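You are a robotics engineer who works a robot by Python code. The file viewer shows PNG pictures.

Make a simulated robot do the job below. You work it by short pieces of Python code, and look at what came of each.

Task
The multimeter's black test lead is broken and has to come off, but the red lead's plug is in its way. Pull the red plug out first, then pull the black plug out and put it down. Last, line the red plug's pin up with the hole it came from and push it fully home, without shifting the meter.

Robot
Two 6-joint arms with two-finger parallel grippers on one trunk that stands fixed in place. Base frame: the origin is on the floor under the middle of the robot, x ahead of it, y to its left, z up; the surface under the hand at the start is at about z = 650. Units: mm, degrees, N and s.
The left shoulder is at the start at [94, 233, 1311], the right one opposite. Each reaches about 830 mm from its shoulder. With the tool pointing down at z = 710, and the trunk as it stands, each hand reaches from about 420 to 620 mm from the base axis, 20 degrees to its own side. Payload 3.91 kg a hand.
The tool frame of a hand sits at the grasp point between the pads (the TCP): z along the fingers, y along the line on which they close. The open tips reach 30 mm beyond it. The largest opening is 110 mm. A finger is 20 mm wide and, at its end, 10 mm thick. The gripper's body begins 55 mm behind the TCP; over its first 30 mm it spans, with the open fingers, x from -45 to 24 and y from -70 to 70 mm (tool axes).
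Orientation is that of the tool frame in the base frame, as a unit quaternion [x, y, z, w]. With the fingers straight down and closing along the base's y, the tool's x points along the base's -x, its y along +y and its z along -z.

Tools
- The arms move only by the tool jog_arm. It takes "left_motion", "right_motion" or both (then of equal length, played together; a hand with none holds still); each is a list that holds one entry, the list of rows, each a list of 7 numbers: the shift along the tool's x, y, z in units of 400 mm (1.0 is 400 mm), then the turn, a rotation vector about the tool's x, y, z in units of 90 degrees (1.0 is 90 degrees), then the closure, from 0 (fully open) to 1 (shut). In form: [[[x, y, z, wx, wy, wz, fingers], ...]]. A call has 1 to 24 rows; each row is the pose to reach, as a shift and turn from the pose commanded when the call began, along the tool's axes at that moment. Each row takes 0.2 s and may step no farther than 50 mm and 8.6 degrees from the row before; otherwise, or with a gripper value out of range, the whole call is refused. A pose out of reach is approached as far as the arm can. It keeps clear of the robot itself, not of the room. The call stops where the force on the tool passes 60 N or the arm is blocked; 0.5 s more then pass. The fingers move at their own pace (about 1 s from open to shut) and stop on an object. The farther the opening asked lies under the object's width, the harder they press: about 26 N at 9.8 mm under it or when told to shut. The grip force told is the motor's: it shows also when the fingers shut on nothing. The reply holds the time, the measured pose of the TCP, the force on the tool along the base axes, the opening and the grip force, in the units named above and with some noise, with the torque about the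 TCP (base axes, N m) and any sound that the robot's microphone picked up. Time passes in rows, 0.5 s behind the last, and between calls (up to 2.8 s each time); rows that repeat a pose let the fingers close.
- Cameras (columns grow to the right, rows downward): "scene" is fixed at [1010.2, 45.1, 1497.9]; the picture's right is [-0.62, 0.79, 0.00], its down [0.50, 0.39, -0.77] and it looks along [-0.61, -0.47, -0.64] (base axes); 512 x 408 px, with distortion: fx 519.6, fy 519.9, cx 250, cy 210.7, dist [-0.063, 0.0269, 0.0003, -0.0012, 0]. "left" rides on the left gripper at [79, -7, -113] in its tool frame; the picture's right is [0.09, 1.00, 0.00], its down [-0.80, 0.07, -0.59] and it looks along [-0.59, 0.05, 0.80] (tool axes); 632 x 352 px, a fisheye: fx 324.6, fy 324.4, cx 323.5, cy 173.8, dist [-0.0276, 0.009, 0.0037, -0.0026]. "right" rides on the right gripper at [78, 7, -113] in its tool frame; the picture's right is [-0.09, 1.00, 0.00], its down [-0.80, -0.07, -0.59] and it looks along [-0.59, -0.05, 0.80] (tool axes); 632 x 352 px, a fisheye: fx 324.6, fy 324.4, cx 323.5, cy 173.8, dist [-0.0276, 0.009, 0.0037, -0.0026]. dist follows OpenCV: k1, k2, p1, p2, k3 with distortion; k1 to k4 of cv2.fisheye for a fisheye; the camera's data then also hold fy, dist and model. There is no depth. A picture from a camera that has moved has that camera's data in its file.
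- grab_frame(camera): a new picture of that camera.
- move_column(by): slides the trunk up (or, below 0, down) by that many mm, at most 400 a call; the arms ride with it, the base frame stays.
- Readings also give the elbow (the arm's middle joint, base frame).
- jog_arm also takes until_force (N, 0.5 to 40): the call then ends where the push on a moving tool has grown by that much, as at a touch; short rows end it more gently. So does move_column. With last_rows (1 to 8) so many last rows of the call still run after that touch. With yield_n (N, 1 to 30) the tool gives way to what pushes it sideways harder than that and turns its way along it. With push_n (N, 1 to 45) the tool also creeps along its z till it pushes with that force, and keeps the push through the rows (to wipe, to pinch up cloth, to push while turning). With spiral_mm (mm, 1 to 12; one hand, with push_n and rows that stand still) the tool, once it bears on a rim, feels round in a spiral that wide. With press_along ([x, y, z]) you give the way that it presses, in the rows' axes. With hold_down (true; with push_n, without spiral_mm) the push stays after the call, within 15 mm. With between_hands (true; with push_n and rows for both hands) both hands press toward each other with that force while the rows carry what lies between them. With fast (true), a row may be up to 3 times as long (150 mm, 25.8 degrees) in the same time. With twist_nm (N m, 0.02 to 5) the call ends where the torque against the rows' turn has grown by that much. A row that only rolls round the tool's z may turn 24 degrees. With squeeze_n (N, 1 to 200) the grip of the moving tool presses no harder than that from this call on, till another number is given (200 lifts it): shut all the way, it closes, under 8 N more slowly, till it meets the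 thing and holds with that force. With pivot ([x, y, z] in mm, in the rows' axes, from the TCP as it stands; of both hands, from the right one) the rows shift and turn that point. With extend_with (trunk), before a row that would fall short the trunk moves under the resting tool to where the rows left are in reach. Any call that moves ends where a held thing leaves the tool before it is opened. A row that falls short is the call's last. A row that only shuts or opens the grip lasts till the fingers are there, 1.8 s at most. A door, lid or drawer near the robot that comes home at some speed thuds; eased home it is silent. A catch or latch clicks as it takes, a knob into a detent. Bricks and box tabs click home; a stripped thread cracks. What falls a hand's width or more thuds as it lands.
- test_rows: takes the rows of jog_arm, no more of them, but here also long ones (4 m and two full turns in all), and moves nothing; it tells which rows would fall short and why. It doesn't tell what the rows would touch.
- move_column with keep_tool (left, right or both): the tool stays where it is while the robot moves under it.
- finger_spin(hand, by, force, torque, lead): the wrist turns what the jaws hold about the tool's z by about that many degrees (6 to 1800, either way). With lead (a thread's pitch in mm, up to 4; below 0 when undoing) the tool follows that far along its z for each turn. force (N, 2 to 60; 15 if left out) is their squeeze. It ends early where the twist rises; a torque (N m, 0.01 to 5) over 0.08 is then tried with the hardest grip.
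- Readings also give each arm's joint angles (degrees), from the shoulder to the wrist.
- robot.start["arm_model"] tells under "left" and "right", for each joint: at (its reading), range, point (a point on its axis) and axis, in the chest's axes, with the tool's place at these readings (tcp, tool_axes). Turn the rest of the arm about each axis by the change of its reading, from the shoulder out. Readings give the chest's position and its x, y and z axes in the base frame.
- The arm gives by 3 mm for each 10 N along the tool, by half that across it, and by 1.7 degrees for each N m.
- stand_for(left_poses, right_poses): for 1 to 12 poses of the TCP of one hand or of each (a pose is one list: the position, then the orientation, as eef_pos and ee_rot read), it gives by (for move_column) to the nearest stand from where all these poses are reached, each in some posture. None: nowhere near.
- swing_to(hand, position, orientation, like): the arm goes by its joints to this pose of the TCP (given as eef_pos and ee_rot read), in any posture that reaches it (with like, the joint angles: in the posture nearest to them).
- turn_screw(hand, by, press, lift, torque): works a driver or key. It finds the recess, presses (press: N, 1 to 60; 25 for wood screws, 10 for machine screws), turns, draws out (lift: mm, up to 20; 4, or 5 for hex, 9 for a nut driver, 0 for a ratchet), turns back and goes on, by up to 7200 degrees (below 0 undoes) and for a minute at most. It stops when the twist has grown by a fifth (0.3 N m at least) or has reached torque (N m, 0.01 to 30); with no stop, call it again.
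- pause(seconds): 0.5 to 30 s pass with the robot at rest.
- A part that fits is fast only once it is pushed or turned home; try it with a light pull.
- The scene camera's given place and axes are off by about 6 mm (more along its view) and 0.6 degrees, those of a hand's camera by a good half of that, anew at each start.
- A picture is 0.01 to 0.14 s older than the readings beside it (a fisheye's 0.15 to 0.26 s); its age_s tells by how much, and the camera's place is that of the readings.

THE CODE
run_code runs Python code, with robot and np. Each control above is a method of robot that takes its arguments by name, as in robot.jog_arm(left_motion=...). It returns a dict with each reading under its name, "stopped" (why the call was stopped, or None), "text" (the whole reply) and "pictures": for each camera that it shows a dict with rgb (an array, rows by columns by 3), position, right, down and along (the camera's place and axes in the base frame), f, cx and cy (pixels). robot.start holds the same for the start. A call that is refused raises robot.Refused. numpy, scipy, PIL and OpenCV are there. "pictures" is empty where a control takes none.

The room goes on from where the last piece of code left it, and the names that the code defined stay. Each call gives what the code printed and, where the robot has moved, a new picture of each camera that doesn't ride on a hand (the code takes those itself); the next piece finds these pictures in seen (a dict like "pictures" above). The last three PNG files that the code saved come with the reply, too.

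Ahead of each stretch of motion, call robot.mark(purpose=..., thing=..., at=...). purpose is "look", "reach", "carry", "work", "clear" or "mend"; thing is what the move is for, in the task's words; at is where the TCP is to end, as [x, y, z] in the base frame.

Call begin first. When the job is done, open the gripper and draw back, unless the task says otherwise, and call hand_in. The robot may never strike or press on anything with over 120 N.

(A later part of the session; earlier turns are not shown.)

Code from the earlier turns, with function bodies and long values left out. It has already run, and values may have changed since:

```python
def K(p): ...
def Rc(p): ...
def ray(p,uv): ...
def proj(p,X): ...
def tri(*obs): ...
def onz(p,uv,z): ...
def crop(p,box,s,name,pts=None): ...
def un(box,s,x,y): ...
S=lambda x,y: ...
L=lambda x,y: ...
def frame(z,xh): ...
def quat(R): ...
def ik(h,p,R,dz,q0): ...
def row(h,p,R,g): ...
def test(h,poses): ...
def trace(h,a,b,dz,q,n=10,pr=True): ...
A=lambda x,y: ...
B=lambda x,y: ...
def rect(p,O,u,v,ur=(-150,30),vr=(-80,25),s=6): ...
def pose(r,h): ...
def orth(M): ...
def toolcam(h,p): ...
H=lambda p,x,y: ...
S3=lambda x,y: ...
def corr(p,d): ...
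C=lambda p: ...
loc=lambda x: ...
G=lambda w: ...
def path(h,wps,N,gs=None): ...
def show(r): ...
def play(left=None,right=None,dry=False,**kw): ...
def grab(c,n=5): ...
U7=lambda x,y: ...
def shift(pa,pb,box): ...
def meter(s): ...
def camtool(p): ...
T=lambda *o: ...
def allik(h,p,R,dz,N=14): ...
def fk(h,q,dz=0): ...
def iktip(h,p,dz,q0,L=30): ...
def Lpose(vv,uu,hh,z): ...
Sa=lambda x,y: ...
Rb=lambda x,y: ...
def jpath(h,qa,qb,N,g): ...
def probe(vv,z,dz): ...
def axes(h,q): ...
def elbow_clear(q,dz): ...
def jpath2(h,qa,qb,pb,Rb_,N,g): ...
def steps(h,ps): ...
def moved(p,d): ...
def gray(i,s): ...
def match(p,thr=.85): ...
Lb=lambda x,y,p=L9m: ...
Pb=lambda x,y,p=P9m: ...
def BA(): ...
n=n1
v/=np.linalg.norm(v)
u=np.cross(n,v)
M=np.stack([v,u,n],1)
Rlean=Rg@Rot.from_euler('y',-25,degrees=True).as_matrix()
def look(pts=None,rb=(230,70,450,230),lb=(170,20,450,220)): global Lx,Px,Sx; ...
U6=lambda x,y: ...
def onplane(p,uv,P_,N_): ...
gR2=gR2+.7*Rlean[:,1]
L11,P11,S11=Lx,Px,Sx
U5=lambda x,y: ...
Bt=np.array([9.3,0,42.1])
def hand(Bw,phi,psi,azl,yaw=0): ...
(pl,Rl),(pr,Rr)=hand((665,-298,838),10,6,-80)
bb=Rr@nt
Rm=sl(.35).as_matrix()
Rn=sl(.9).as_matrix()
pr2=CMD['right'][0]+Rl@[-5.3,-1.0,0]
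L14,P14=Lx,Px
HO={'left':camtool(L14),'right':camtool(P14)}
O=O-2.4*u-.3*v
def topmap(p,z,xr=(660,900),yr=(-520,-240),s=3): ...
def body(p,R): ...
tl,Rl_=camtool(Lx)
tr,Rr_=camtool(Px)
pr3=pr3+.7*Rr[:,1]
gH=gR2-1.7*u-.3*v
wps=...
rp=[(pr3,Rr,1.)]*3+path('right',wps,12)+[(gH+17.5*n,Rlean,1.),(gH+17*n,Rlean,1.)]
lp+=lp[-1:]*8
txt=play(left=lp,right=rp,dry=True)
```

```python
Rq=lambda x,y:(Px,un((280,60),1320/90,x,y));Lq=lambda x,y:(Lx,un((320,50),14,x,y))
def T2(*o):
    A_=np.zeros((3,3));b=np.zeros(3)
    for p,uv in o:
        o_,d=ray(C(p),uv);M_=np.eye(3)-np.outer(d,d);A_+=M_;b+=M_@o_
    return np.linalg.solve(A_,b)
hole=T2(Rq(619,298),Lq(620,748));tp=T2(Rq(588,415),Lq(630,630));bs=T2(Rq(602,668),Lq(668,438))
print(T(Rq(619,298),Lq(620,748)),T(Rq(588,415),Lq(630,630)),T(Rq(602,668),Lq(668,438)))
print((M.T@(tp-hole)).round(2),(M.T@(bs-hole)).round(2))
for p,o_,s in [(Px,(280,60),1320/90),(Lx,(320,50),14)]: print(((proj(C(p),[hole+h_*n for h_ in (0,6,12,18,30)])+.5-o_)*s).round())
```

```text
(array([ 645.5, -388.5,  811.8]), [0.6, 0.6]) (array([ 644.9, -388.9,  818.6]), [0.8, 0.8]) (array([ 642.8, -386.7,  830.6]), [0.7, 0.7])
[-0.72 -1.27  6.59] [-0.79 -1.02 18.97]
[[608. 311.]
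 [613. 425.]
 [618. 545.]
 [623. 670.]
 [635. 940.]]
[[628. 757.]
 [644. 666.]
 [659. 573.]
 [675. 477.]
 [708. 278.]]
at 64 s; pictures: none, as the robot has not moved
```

```python
gH=gH+.7*v+1.15*u
robot.mark(purpose='work',thing='red plug',at=[float(x) for x in gH-1.5*n])
r=play(right=[(gH+d*n,Rlean,1.) for d in (15,13.2,12.2)]);look(rb=(280,60,370,150),lb=(320,50,420,130))
```

```text
stopped None t 64.7
left [659.8, -278.8, 838.2] cmd [ 662.1 -280.2  836.8] F [-0.4, 0.7, -0.1] T [0.02, -0.01, 0.01] open 25.9 0.1 [71.1, -19.4, 0.0, 36.6, 79.3, -49.5, 98.9]
right [628.9, -383.0, 862.4] cmd [ 627.8 -383.5  864.1] F [-0.5, 0.5, -1.0] T [0.0, 0.03, 0.02] open 8.2 26.1 [55.1, 45.0, 0.0, 90.8, 49.0, -113.4, -18.0]
["right joints allow a turn about the tool's z of: [190.0, -150.0]"] [4.8, -2.1, 906.5]
meter px: display (array([-0.65, -0.35]), 0.97) dial (array([-0.75, -0.16]), 0.98) motor (array([-0.03, -0.13]), 0.95)
left err(v,u,n) [0.5 3.  0.1] [ 0.   -0.24  0.  ]
right err(v,u,n) [ 0.8 -0.9  0.9] [-0.04  0.13  0.06]
at 65 s; pictures: scene, a.png, b.png, c.png
```

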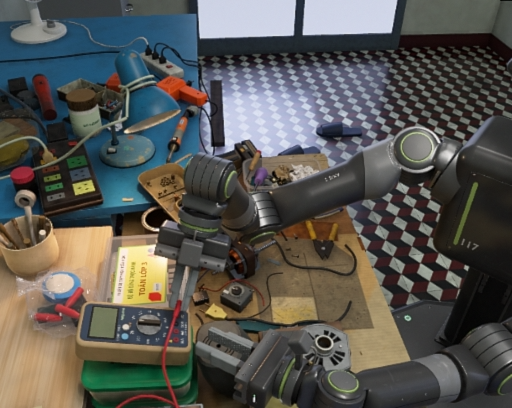

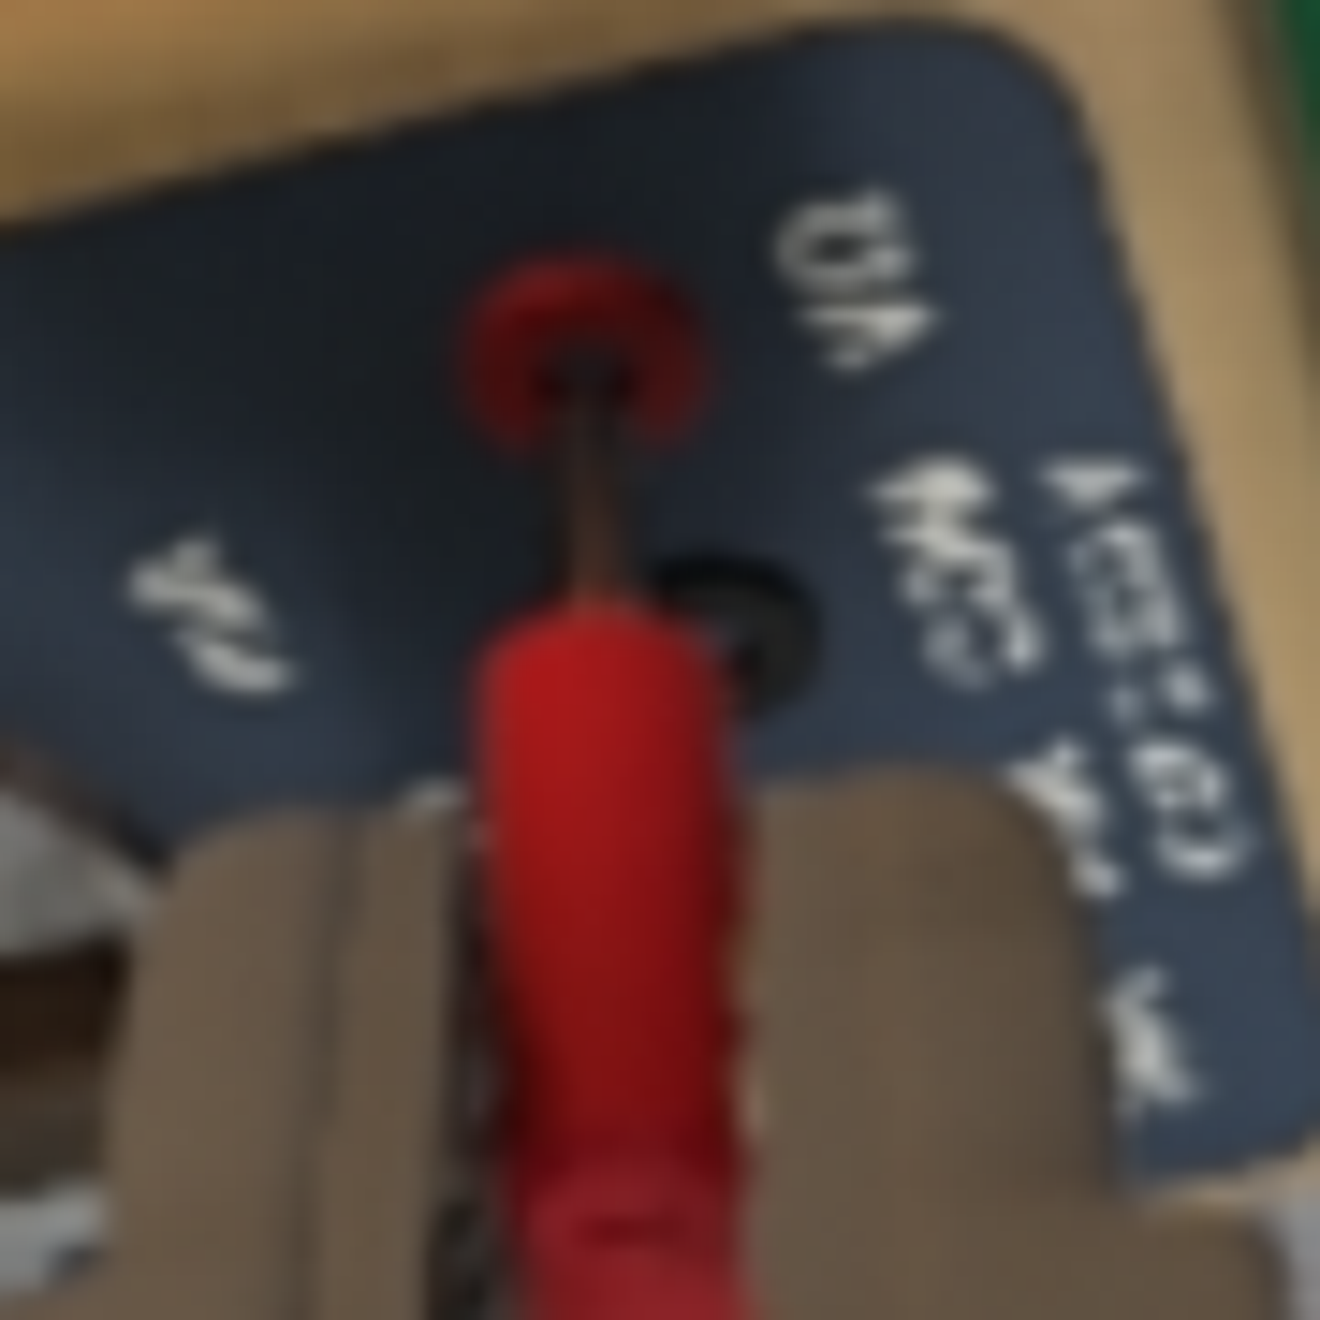

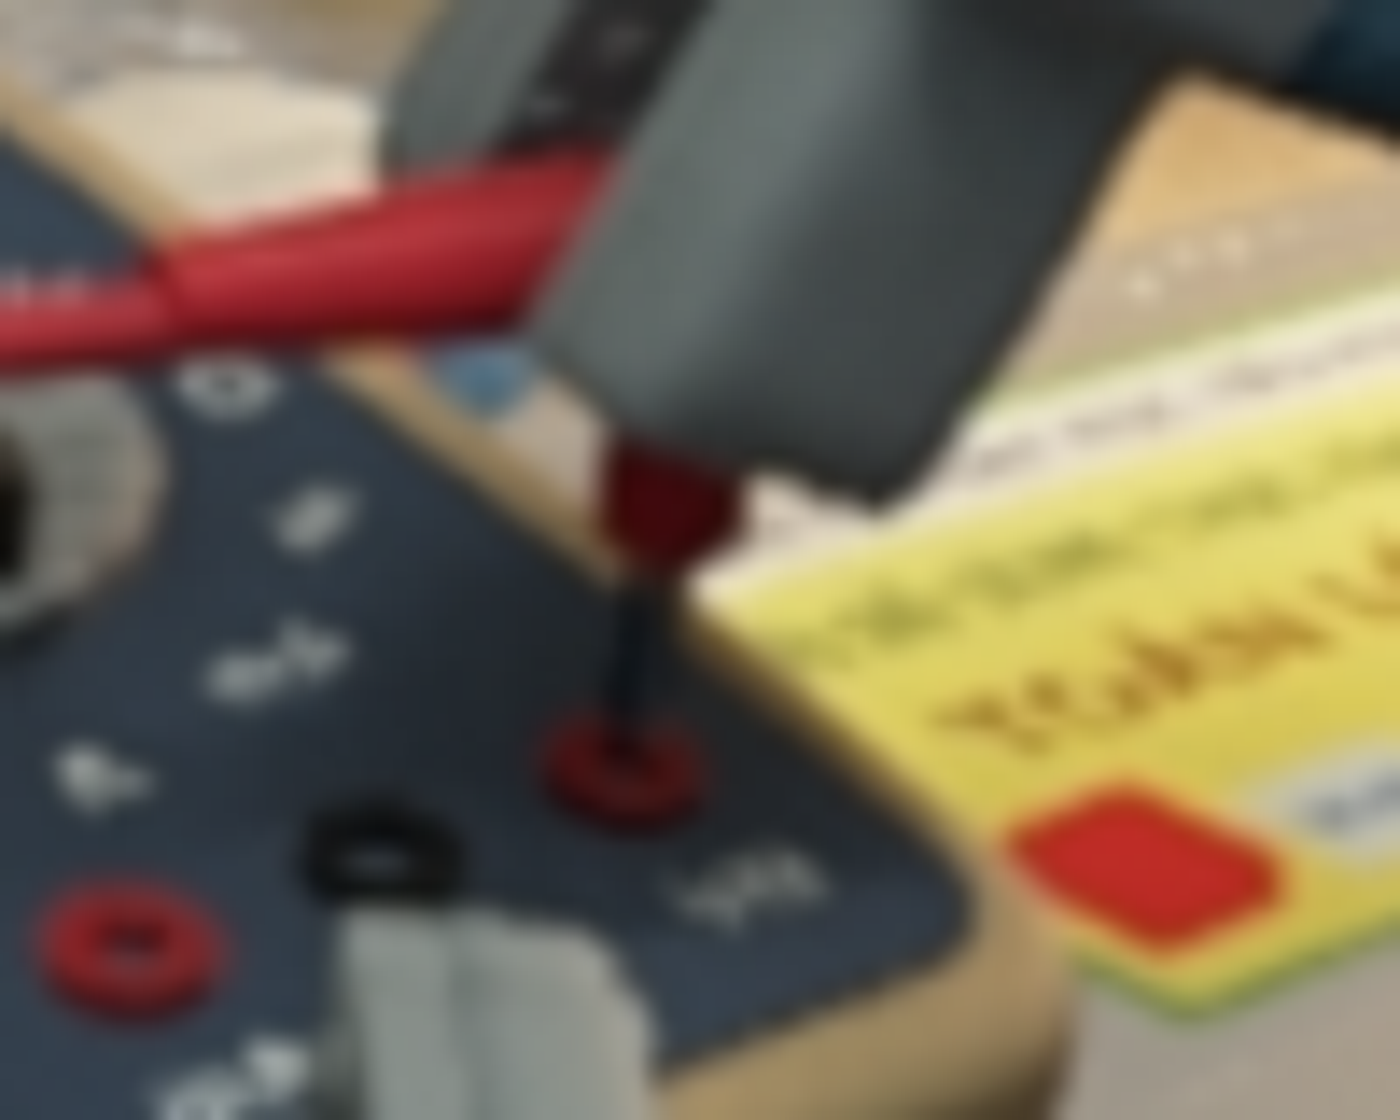

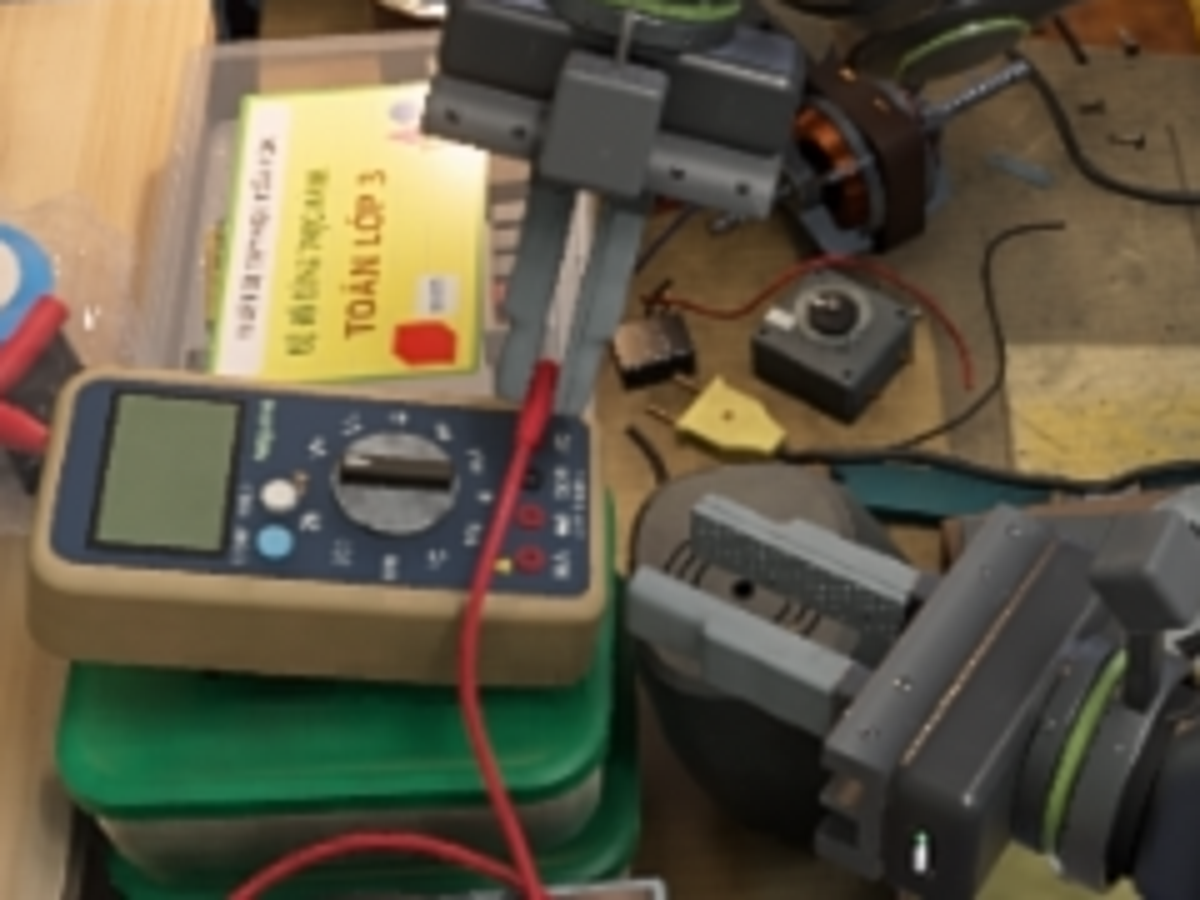

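```python
r=play(right=[(gH+d*n,Rlean,1.) for d in (10.7,9.2,7.5,5.5,3.5,1.5,0,-1.3,-2.5)],until_force=7)
print((pose(r,'right')[0]-gH)@M)
look(rb=(280,60,370,150),lb=(320,50,420,130))
crop(P11,(280,60,370,150),1320/90,'c.png')
```

```text
stopped None t 66.8
left [659.8, -278.8, 838.2] cmd [ 662.1 -280.2  836.8] F [-1.3, -0.5, -0.6] T [0.0, -0.01, 0.01] open 25.9 0.2 [71.1, -19.4, 0.0, 36.6, 79.3, -49.5, 98.9]
right [631.7, -385.9, 850.0] cmd [ 630.  -385.8  849.7] F [0.6, -0.3, 0.5] T [0.02, -0.02, 0.04] open 8.2 26.0 [53.3, 44.7, 0.0, 90.8, 48.5, -111.7, -18.6]
["right joints allow a turn about the tool's z of: [190.0, -150.0]"] [4.8, -2.0, 906.5]
[ 1.17947884 -1.26431092 -2.50509522]
meter px: display (array([-0.66, -0.34]), 0.97) dial (array([-0.77, -0.18]), 0.98) motor (array([-0.01, -0.17]), 0.94)
left err(v,u,n) [0.5 3.1 0.1] [ 0.   -0.23 -0.  ]
right err(v,u,n) [ 1.9  0.1 -0.1] [-0.03  0.16  0.17]
at 67 s; pictures: scene, a.png, b.png, c.png
```

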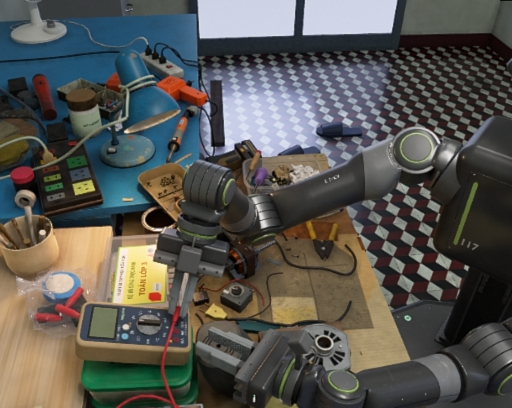

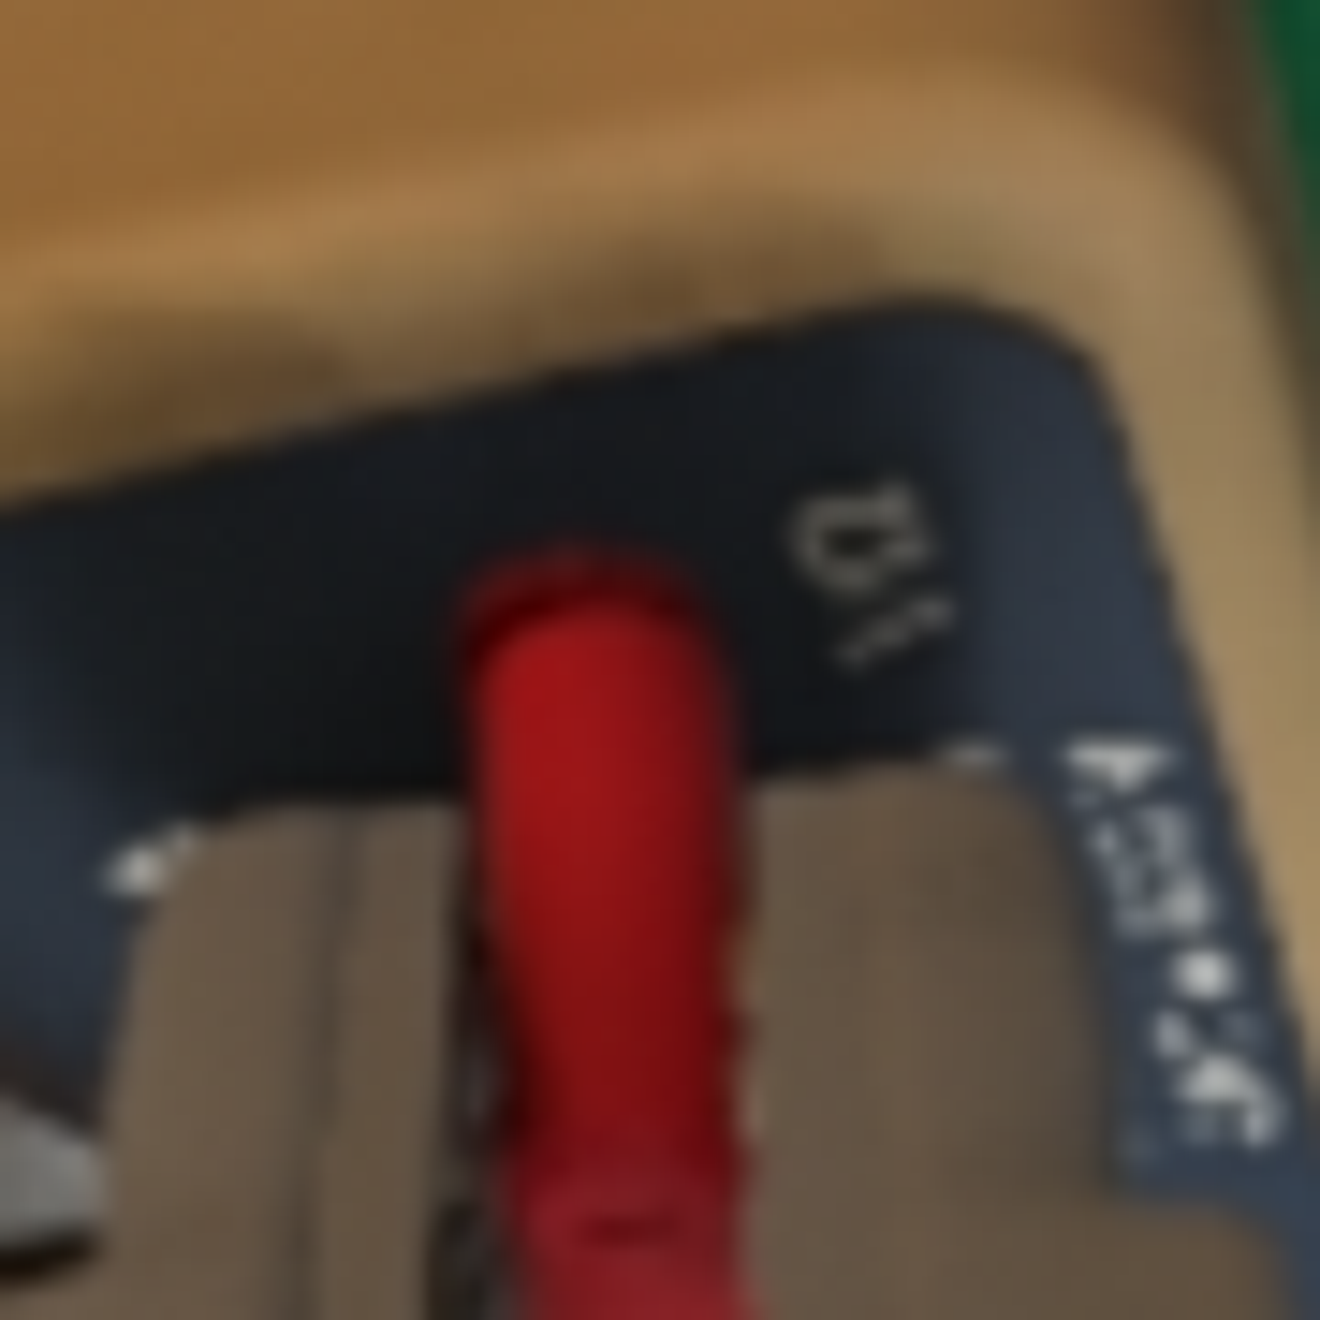

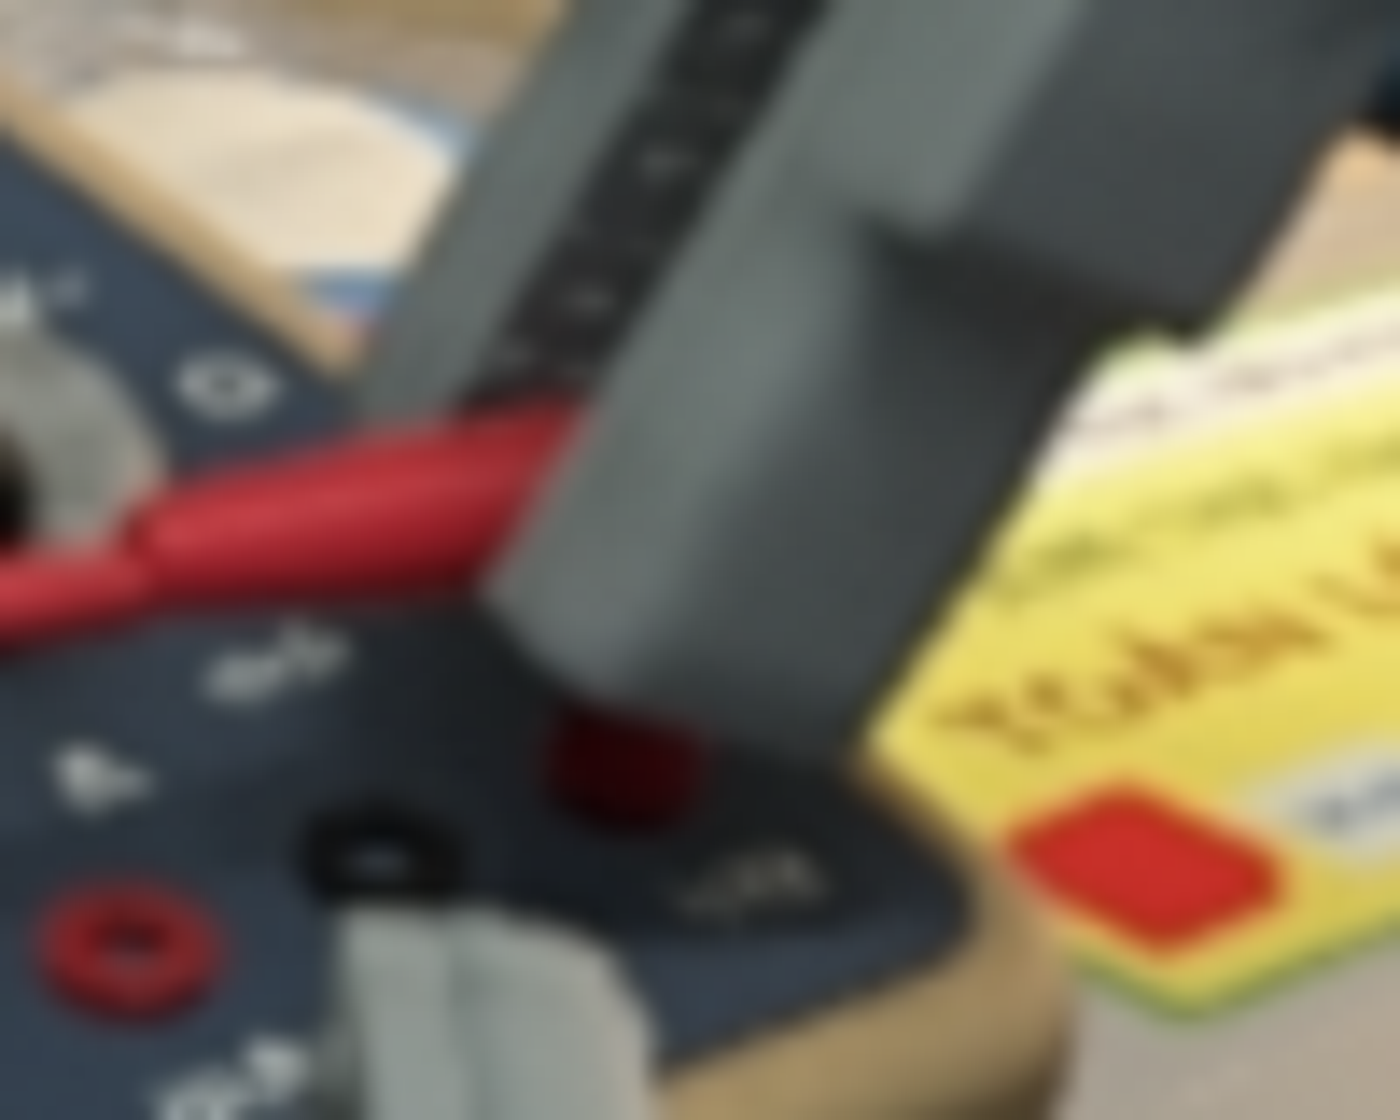

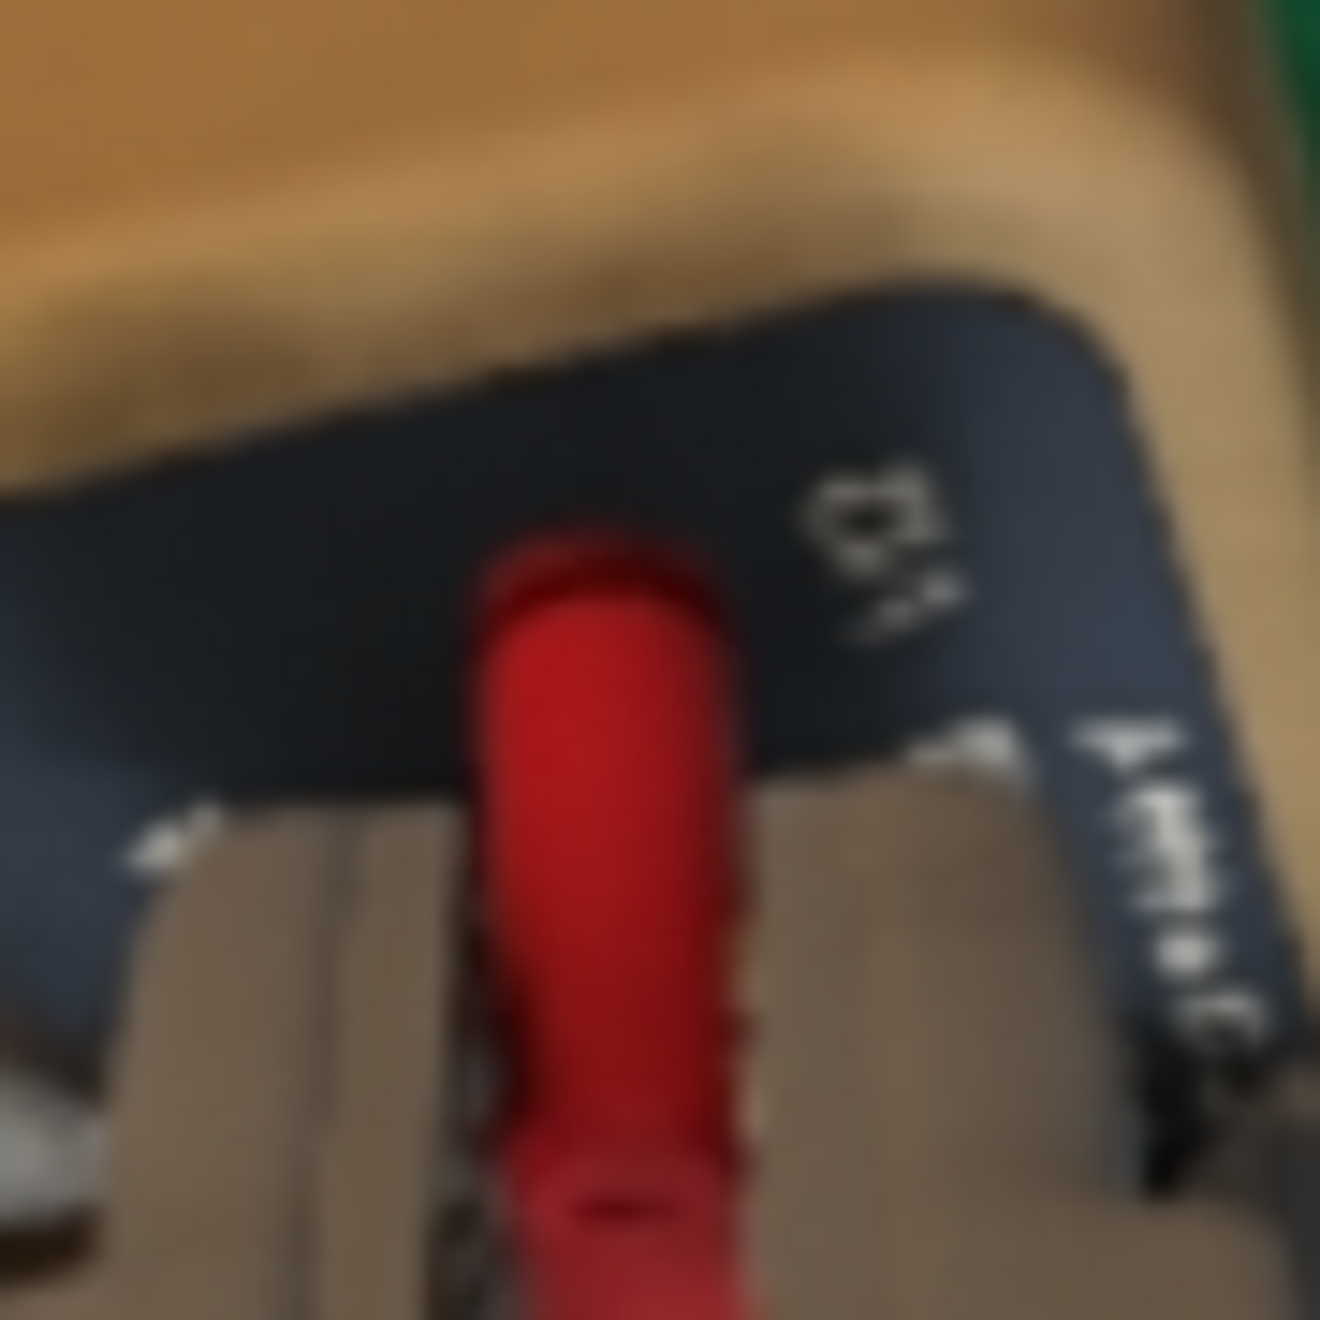

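```python
r=play(right=[(gH+d*n,Rlean,1.) for d in (-3.4,-4.3,-5.2,-6.1,-7)],until_force=12)
print((pose(r,'right')[0]-gH)@M,np.array(r['right_contact_force'])@M)
look(rb=(280,60,370,150),lb=(320,50,420,130));P21,L21,S21=Px,Lx,Sx
```

```text
stopped None t 68.1
left [659.6, -278.3, 837.9] cmd [ 662.1 -280.2  836.8] F [-0.4, 0.0, 0.0] T [0.02, 0.0, -0.03] open 25.9 0.0 [71.3, -19.3, 0.0, 36.0, 79.8, -49.4, 98.5]
right [630.6, -385.1, 849.7] cmd [ 630.7 -386.6  845.3] F [-0.6, 0.4, 6.6] T [0.06, 0.07, -0.02] open 8.2 26.3 [53.1, 44.9, 0.0, 90.7, 48.6, -111.2, -18.7]
["right joints allow a turn about the tool's z of: [190.0, -150.0]", 'heard: snap'] [4.5, -1.9, 906.5]
[ 0.94837696  0.10922118 -2.50387665] [-0.18061163 -0.76428743  6.59266594]
meter px: display (array([-0.42, -0.38]), 0.97) dial (array([-0.61, -0.11]), 0.98) motor (array([-0.01, -0.16]), 0.95)
left err(v,u,n) [-1.3  3.4  2.3] [-0.13 -0.09 -0.  ]
right err(v,u,n) [ 0.1 -0.9  4.1] [ 0.14 -0.15  0.13]
at 68 s; pictures: scene, a.png, b.png, c.png
```

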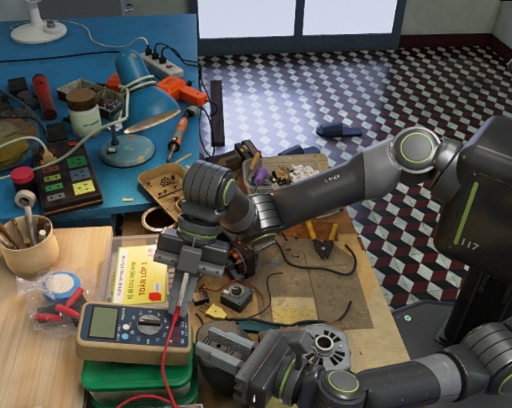

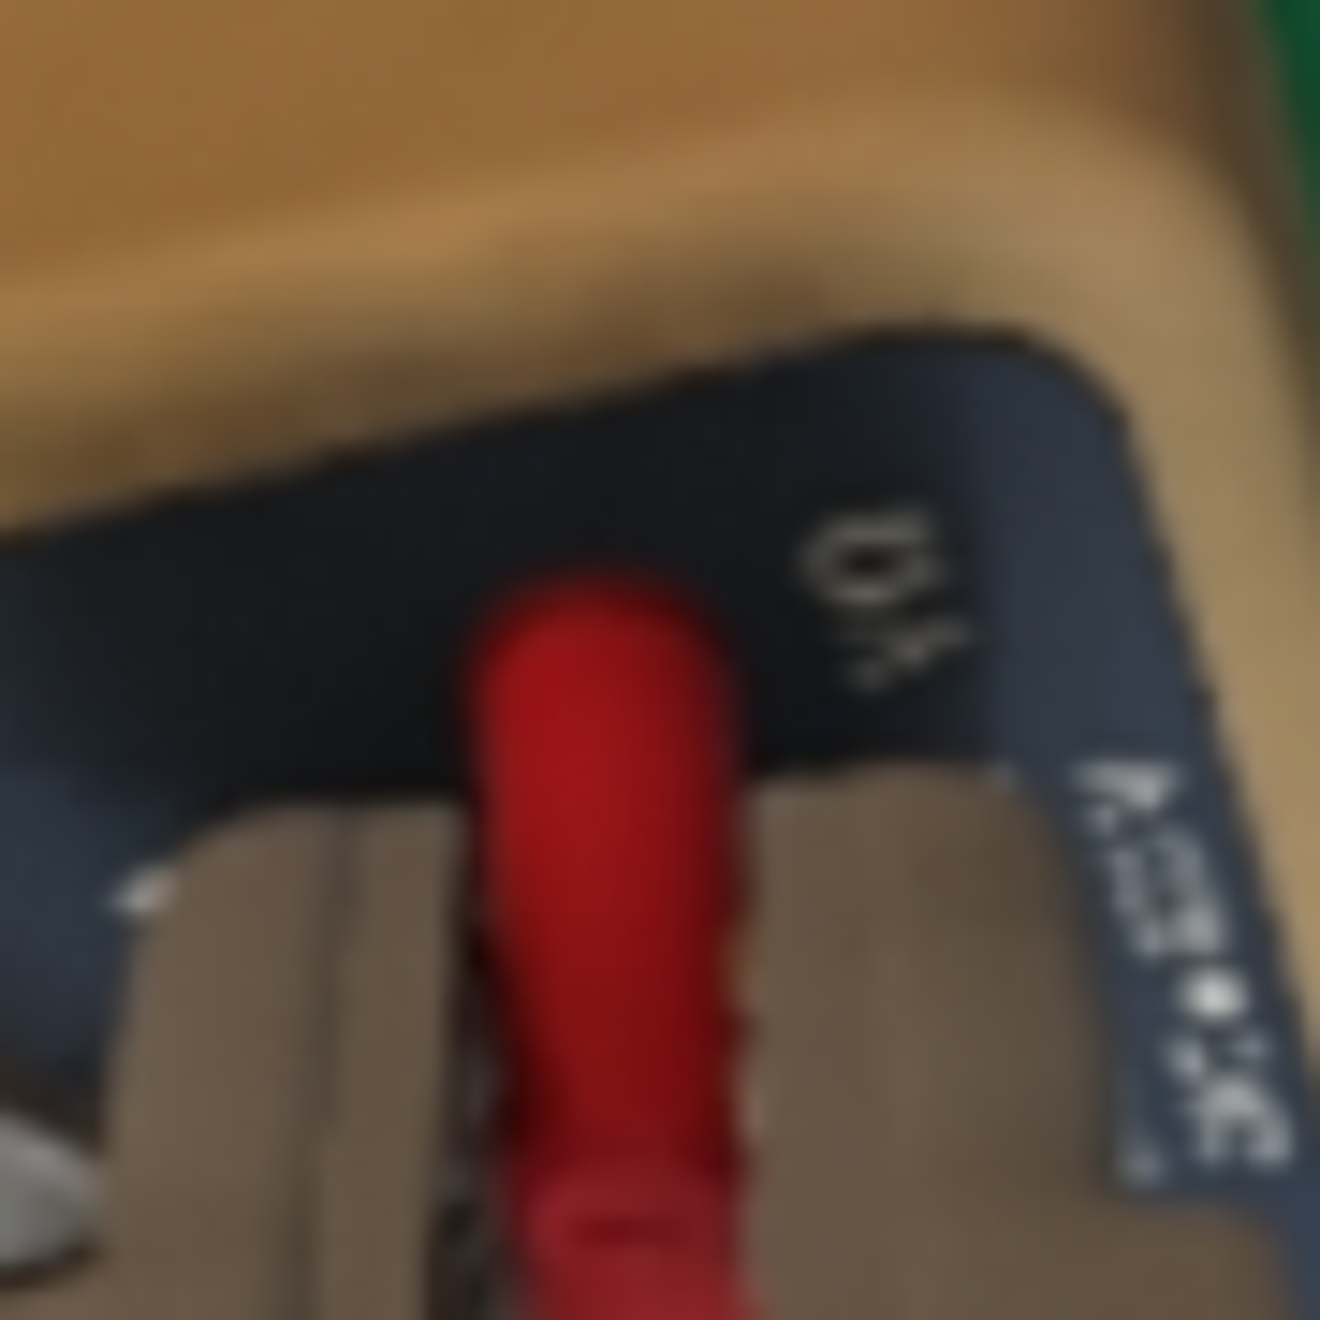

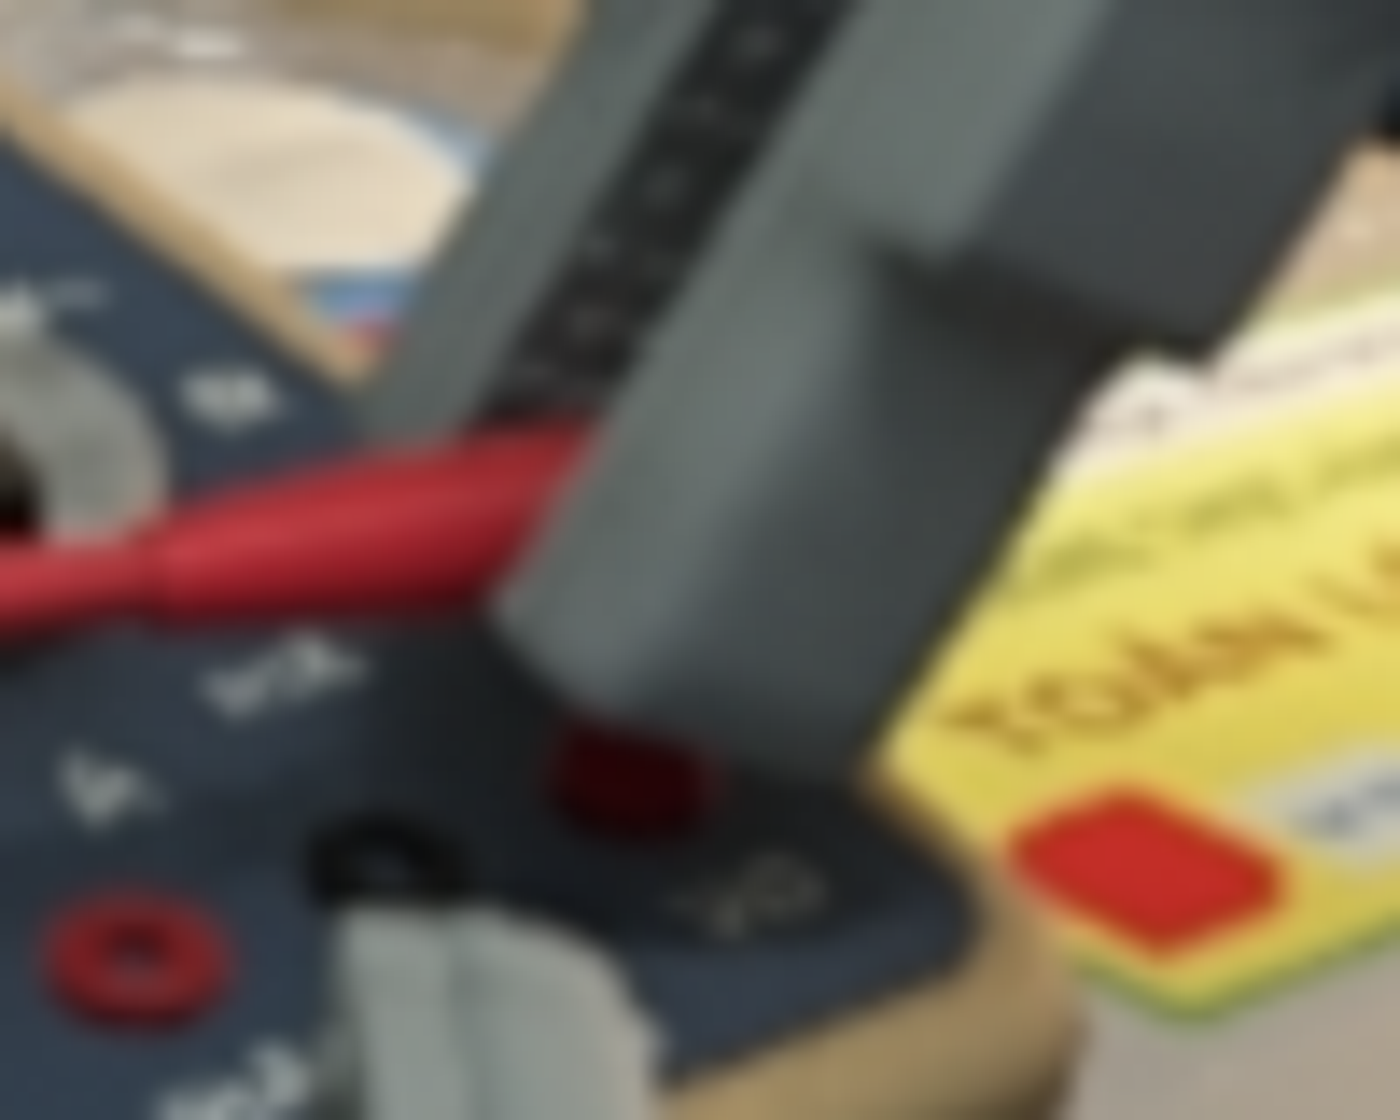

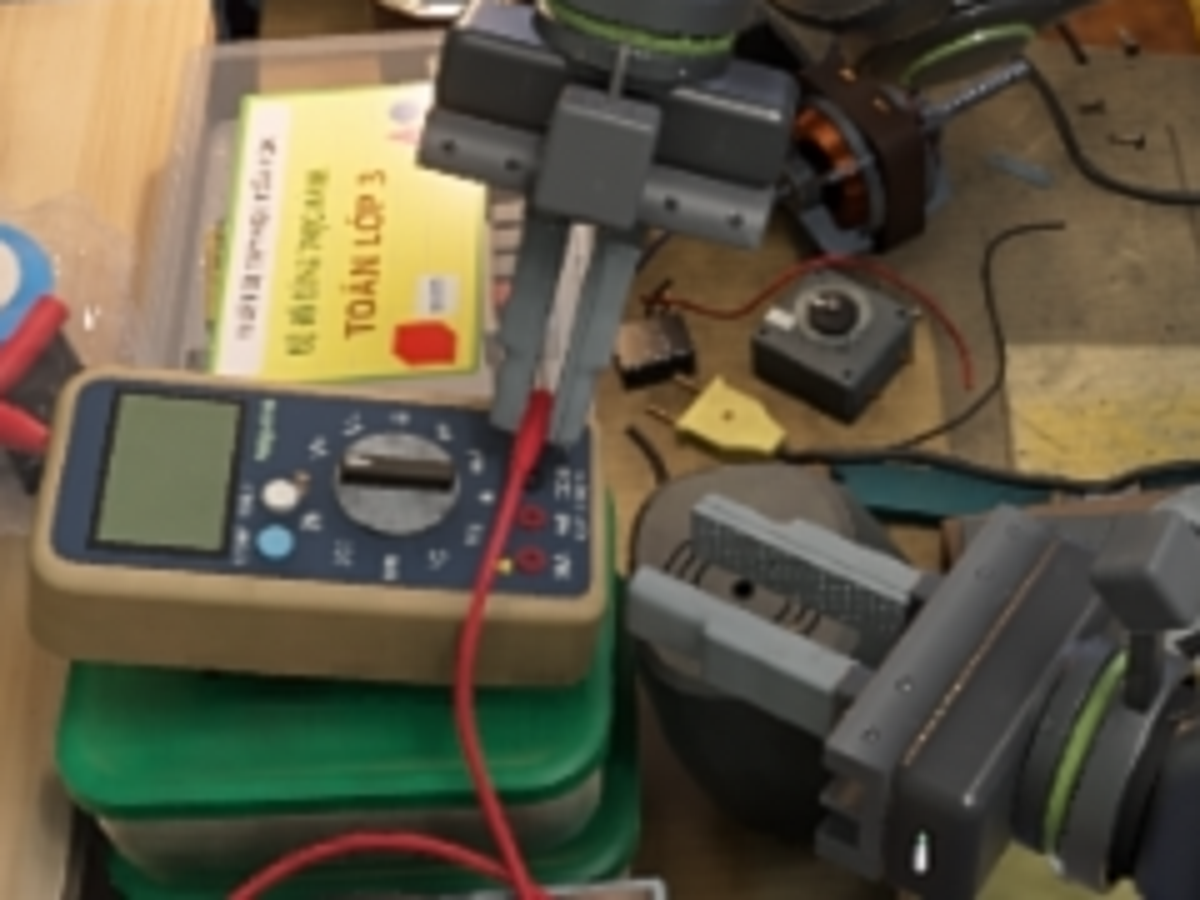

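```python
r=play(right=[(gH+d*n,Rlean,1.) for d in (-5,-3,-1.6,-.9,-.9,-.9)])
print((pose(r,'right')[0]-gH)@M,np.array(r['right_contact_force'])@M)
look(rb=(280,60,370,150),lb=(320,50,420,130))
print('face in hand camera',shift(P21,Px,(332,80,365,135)))
```

```text
stopped None t 69.5
left [659.3, -278.6, 836.5] cmd [ 662.1 -280.2  836.8] F [-0.7, -0.1, 0.3] T [0.03, 0.0, -0.04] open 25.9 0.1 [71.3, -19.3, 0.0, 36.2, 79.6, -49.4, 98.7]
right [630.6, -386.3, 851.3] cmd [ 629.8 -385.6  851.3] F [0.0, 0.8, 1.3] T [0.08, -0.09, 0.0] open 8.2 26.5 [53.4, 45.0, 0.0, 90.8, 48.8, -111.6, -18.5]
['left_mean force: [0.0, -0.15, 0.11]', 'right_mean force: [0.7, 0.44, 1.05]', "right joints allow a turn about the tool's z of: [190.0, -150.0]"] [4.9, -1.3, 907.2]
[ 0.10585429 -1.08214181 -1.13610116] [0.55145228 0.27355717 1.39680595]
meter px: display (array([-0.68, -0.33]), 0.97) dial (array([-0.83, -0.15]), 0.98) motor (array([-0.04, -0.16]), 0.95)
left err(v,u,n) [0.4 2.2 0.9] [ 0.   -0.19  0.01]
right err(v,u,n) [ 0.2 -1.2  0.1] [-0.17 -0.07  0.19]
face in hand camera (array([ 0.01, -1.63]), 0.94)
at 69 s; pictures: scene, a.png, b.png, c.png
```

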